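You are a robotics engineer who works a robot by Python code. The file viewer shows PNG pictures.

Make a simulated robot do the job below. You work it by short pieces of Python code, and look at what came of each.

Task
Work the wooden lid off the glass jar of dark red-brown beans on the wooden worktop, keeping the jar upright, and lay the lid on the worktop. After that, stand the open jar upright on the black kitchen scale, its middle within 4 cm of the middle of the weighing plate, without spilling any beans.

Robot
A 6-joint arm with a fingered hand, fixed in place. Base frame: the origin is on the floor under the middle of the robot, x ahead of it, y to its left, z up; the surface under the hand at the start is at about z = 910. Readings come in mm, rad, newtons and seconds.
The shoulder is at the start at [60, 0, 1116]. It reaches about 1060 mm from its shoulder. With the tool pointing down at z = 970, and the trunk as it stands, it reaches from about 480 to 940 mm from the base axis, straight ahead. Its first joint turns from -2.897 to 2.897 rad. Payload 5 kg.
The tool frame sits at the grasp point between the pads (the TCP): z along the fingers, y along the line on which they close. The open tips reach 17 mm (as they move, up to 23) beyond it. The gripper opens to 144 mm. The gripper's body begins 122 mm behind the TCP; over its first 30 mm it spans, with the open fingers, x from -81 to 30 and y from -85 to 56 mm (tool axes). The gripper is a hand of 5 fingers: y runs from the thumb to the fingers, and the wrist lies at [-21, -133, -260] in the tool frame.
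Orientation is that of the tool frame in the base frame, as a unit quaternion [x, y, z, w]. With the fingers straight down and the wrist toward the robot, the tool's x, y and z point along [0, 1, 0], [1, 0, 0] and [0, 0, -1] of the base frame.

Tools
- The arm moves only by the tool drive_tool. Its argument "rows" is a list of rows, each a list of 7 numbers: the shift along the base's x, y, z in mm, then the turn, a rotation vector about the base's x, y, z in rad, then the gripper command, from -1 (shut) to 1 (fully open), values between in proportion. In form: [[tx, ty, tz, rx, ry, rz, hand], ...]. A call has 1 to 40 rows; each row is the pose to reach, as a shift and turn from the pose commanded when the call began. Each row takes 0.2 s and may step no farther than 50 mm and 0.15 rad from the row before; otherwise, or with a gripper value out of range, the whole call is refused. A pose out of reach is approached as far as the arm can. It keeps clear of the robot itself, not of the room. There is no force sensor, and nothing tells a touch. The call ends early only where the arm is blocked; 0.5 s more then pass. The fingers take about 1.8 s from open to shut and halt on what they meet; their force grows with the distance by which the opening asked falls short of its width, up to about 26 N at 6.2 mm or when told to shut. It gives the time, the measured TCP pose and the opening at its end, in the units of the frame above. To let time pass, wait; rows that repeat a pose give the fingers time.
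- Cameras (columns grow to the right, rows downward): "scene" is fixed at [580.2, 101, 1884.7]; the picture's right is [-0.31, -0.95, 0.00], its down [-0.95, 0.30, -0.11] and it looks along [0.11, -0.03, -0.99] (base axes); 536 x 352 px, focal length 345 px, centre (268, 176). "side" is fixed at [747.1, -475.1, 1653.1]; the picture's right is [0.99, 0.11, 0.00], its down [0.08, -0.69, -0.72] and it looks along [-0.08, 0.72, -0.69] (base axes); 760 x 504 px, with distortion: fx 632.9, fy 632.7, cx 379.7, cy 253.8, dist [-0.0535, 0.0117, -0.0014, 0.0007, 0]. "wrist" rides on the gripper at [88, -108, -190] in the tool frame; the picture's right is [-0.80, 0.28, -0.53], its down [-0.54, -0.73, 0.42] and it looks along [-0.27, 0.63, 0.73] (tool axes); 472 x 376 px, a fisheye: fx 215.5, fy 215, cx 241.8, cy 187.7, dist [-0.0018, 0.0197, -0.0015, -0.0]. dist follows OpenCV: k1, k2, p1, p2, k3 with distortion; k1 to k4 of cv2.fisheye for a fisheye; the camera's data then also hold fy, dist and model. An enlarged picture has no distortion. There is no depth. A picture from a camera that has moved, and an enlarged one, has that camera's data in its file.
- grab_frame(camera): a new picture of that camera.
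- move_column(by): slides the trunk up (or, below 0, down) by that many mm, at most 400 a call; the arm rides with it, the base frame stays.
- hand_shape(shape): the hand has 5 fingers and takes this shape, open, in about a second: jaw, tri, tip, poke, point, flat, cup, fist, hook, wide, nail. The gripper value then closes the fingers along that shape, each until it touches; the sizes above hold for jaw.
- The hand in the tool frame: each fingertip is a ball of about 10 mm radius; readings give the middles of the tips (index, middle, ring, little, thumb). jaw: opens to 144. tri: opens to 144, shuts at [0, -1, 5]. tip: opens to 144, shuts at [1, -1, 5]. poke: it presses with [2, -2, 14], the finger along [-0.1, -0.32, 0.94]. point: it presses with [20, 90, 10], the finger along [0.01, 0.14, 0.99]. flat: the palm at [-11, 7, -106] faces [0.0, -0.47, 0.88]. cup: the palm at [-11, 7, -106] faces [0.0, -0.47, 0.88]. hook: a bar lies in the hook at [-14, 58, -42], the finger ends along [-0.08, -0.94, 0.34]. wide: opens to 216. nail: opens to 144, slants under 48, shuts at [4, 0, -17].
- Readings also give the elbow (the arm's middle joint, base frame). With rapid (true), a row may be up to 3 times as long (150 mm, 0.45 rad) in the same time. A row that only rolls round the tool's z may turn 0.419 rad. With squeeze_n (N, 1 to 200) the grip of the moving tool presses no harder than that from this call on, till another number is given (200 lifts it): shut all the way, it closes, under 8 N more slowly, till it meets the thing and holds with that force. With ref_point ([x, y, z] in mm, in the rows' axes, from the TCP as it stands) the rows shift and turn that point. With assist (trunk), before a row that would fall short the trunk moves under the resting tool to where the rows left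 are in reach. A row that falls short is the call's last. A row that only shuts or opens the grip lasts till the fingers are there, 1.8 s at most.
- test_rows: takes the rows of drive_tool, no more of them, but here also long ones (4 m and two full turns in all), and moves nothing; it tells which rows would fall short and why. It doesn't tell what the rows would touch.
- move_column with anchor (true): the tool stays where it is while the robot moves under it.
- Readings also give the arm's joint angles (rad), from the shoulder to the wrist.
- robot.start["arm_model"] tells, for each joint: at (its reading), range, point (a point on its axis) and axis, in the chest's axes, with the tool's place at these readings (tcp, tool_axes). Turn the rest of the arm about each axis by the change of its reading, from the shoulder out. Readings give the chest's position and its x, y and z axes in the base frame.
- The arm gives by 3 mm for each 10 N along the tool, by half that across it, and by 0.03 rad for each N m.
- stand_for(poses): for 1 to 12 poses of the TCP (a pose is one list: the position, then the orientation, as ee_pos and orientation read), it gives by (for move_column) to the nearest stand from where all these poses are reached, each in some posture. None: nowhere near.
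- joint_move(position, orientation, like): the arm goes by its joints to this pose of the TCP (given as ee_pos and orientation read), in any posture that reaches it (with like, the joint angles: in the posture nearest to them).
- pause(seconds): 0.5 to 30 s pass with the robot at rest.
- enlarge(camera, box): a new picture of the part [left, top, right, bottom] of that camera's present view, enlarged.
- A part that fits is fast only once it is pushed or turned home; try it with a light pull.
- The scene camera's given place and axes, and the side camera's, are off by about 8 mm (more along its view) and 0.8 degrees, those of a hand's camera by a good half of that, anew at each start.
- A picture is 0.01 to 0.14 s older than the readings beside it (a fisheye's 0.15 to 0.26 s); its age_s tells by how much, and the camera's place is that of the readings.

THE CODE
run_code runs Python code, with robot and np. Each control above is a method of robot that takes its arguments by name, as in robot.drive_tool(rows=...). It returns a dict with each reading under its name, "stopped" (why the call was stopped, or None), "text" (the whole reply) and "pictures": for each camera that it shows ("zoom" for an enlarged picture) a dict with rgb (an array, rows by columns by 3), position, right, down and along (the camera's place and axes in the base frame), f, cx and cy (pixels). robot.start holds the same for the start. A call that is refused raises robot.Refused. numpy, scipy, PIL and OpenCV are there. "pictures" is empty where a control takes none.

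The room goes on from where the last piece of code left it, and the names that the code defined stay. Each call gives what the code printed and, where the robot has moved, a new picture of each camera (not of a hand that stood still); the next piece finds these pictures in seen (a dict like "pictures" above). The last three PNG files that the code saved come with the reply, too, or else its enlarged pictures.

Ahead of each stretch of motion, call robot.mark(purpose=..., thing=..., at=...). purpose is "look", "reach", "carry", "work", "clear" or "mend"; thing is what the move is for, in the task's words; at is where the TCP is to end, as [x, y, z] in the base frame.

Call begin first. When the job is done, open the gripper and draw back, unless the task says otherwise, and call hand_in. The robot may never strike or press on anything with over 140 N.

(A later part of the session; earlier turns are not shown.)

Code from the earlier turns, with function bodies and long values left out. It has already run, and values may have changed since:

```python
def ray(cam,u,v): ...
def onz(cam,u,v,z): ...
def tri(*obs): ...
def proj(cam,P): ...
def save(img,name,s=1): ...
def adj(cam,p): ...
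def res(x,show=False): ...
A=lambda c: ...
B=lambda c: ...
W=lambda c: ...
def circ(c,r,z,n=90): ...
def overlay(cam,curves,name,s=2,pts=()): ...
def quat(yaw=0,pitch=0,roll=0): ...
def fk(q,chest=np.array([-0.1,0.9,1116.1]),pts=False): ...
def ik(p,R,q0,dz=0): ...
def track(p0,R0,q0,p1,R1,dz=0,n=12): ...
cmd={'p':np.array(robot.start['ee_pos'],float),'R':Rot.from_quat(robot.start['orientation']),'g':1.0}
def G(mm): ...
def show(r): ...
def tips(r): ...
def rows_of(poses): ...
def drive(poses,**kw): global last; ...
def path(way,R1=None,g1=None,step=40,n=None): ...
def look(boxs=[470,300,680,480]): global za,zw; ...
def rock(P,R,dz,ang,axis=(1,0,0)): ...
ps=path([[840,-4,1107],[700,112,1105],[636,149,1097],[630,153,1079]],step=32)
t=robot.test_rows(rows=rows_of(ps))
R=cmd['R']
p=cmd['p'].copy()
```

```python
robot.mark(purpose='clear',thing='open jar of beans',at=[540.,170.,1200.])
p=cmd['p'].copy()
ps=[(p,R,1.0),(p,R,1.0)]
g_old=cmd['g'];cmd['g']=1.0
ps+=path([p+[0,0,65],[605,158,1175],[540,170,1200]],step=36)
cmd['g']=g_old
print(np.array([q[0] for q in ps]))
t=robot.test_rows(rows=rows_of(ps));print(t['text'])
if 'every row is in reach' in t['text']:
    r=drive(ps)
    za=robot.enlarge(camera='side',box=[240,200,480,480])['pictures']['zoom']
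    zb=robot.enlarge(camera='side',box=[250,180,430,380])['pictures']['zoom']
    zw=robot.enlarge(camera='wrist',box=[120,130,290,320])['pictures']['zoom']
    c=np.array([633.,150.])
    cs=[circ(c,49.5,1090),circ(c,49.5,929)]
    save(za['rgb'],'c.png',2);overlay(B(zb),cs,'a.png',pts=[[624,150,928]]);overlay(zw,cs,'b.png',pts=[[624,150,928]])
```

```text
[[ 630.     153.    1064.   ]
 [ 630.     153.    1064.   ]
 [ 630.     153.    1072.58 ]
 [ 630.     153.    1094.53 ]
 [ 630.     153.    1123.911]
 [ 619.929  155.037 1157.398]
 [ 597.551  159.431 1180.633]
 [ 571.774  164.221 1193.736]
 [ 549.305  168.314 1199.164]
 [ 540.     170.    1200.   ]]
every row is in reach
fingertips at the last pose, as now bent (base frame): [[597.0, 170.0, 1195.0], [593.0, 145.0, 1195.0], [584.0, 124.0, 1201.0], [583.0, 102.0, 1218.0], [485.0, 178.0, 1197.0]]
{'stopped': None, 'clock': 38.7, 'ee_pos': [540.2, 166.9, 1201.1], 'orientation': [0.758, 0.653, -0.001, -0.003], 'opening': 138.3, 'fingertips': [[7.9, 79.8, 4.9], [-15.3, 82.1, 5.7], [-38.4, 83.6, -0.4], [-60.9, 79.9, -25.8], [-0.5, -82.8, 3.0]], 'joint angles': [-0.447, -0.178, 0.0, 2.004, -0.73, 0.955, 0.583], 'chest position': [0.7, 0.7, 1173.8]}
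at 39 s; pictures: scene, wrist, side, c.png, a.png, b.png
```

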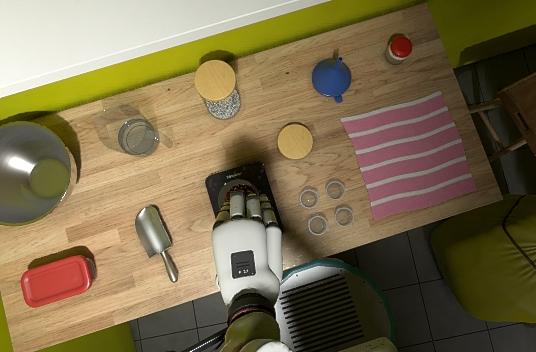

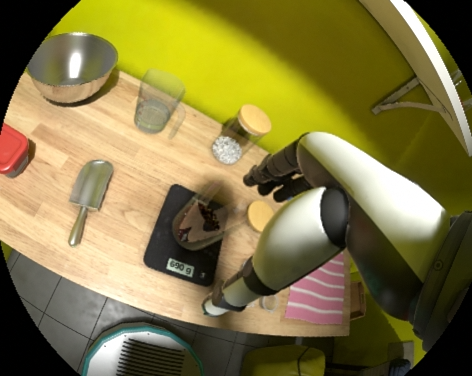

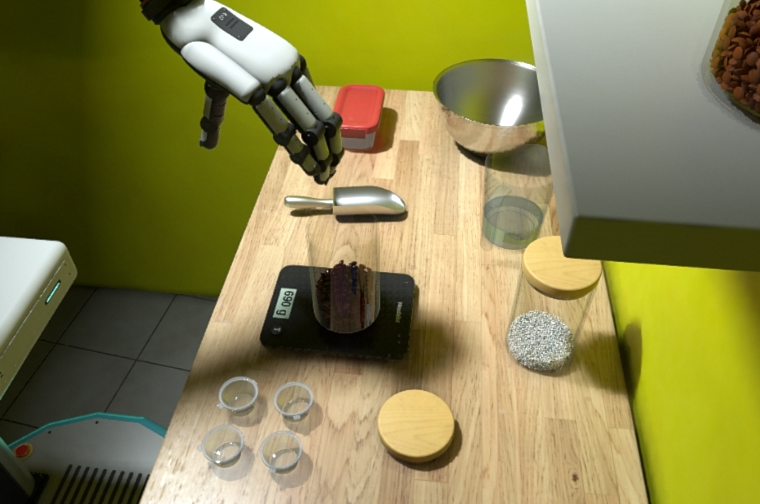

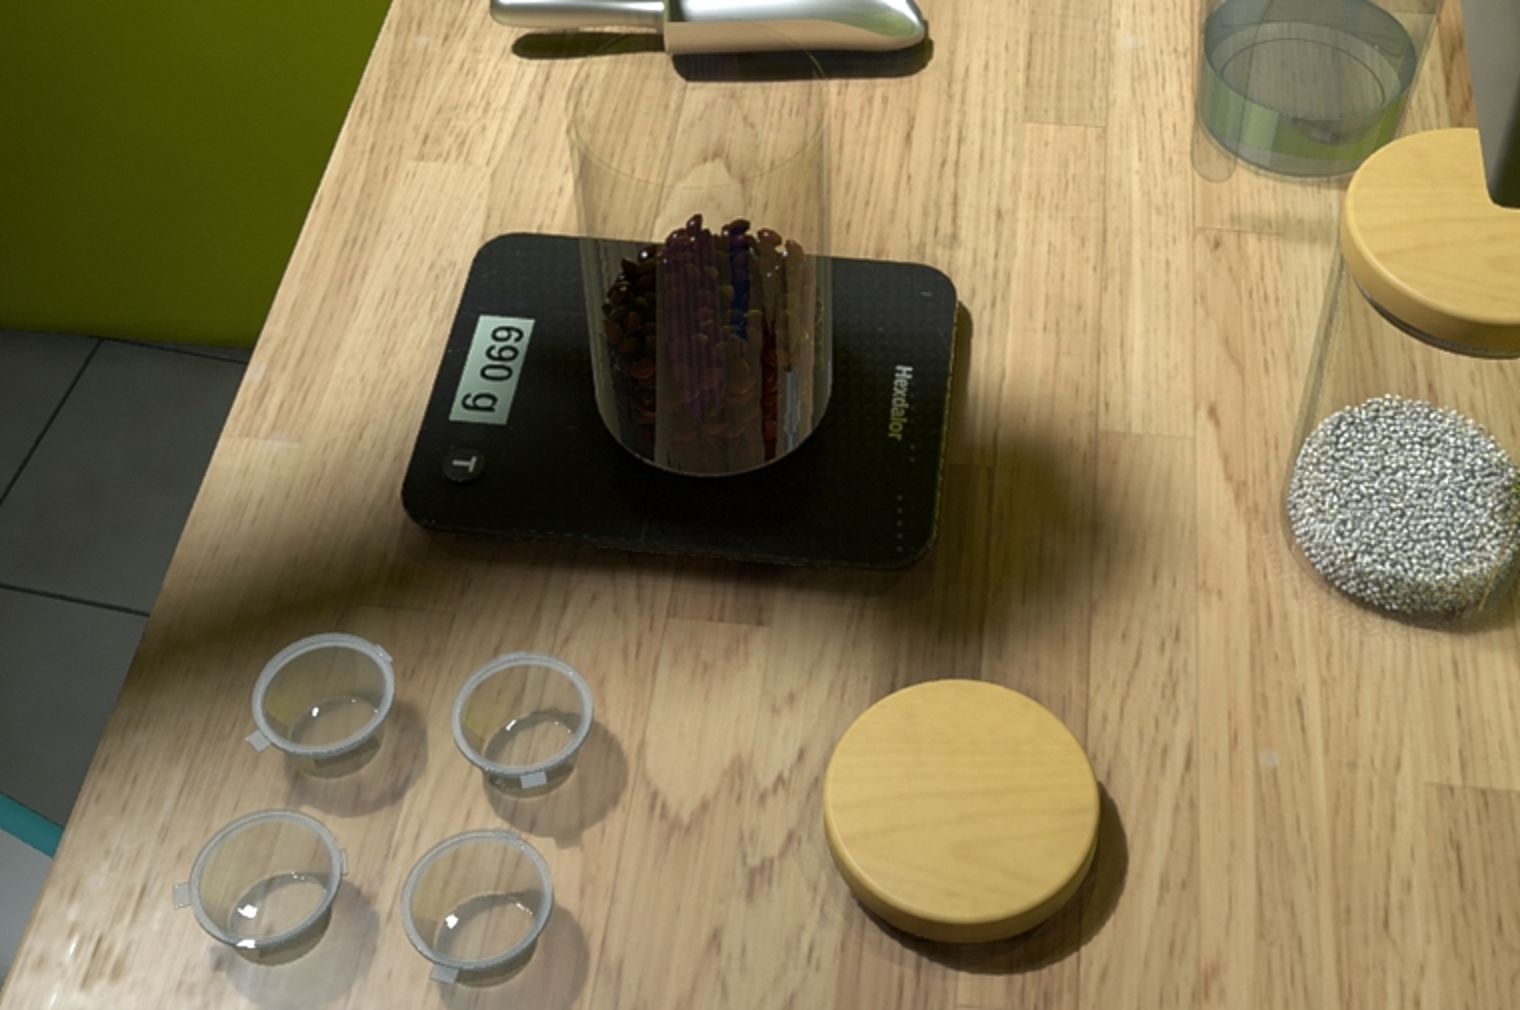

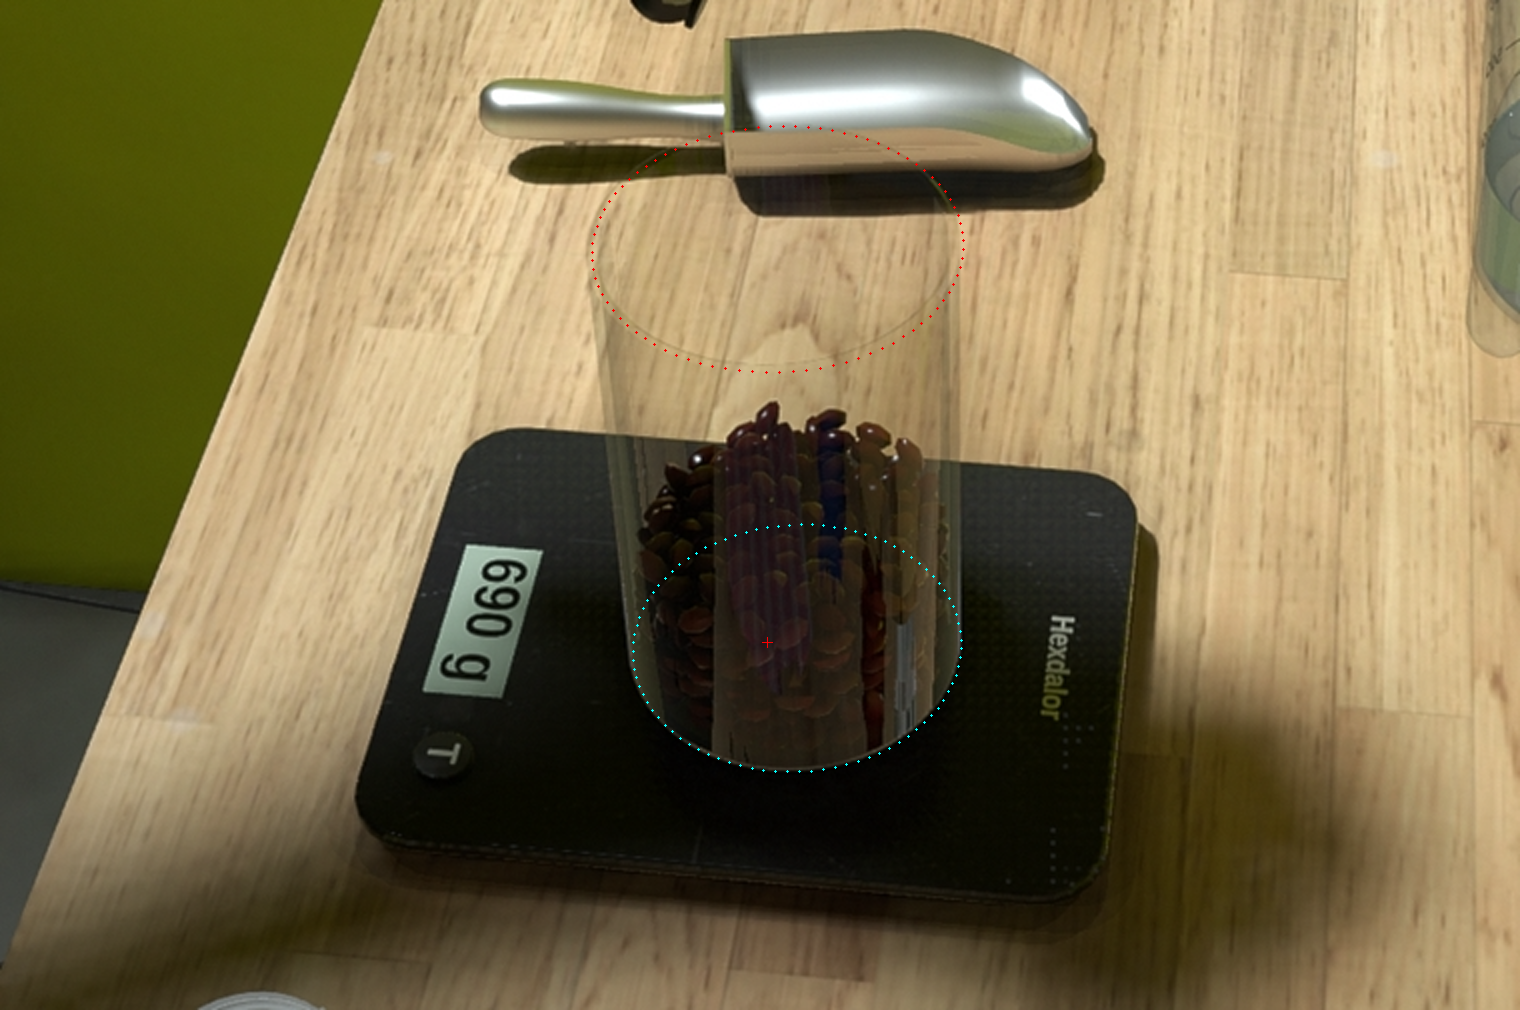

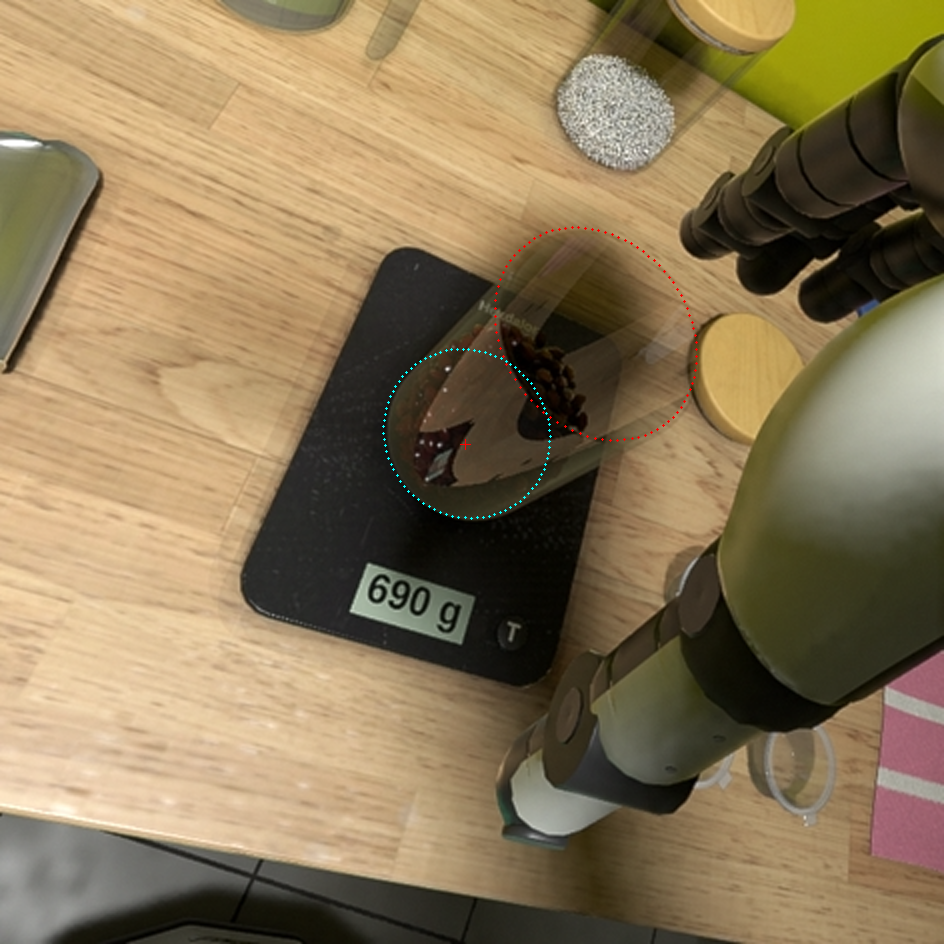

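Request:
hand_in()

```text
Handed in.
```

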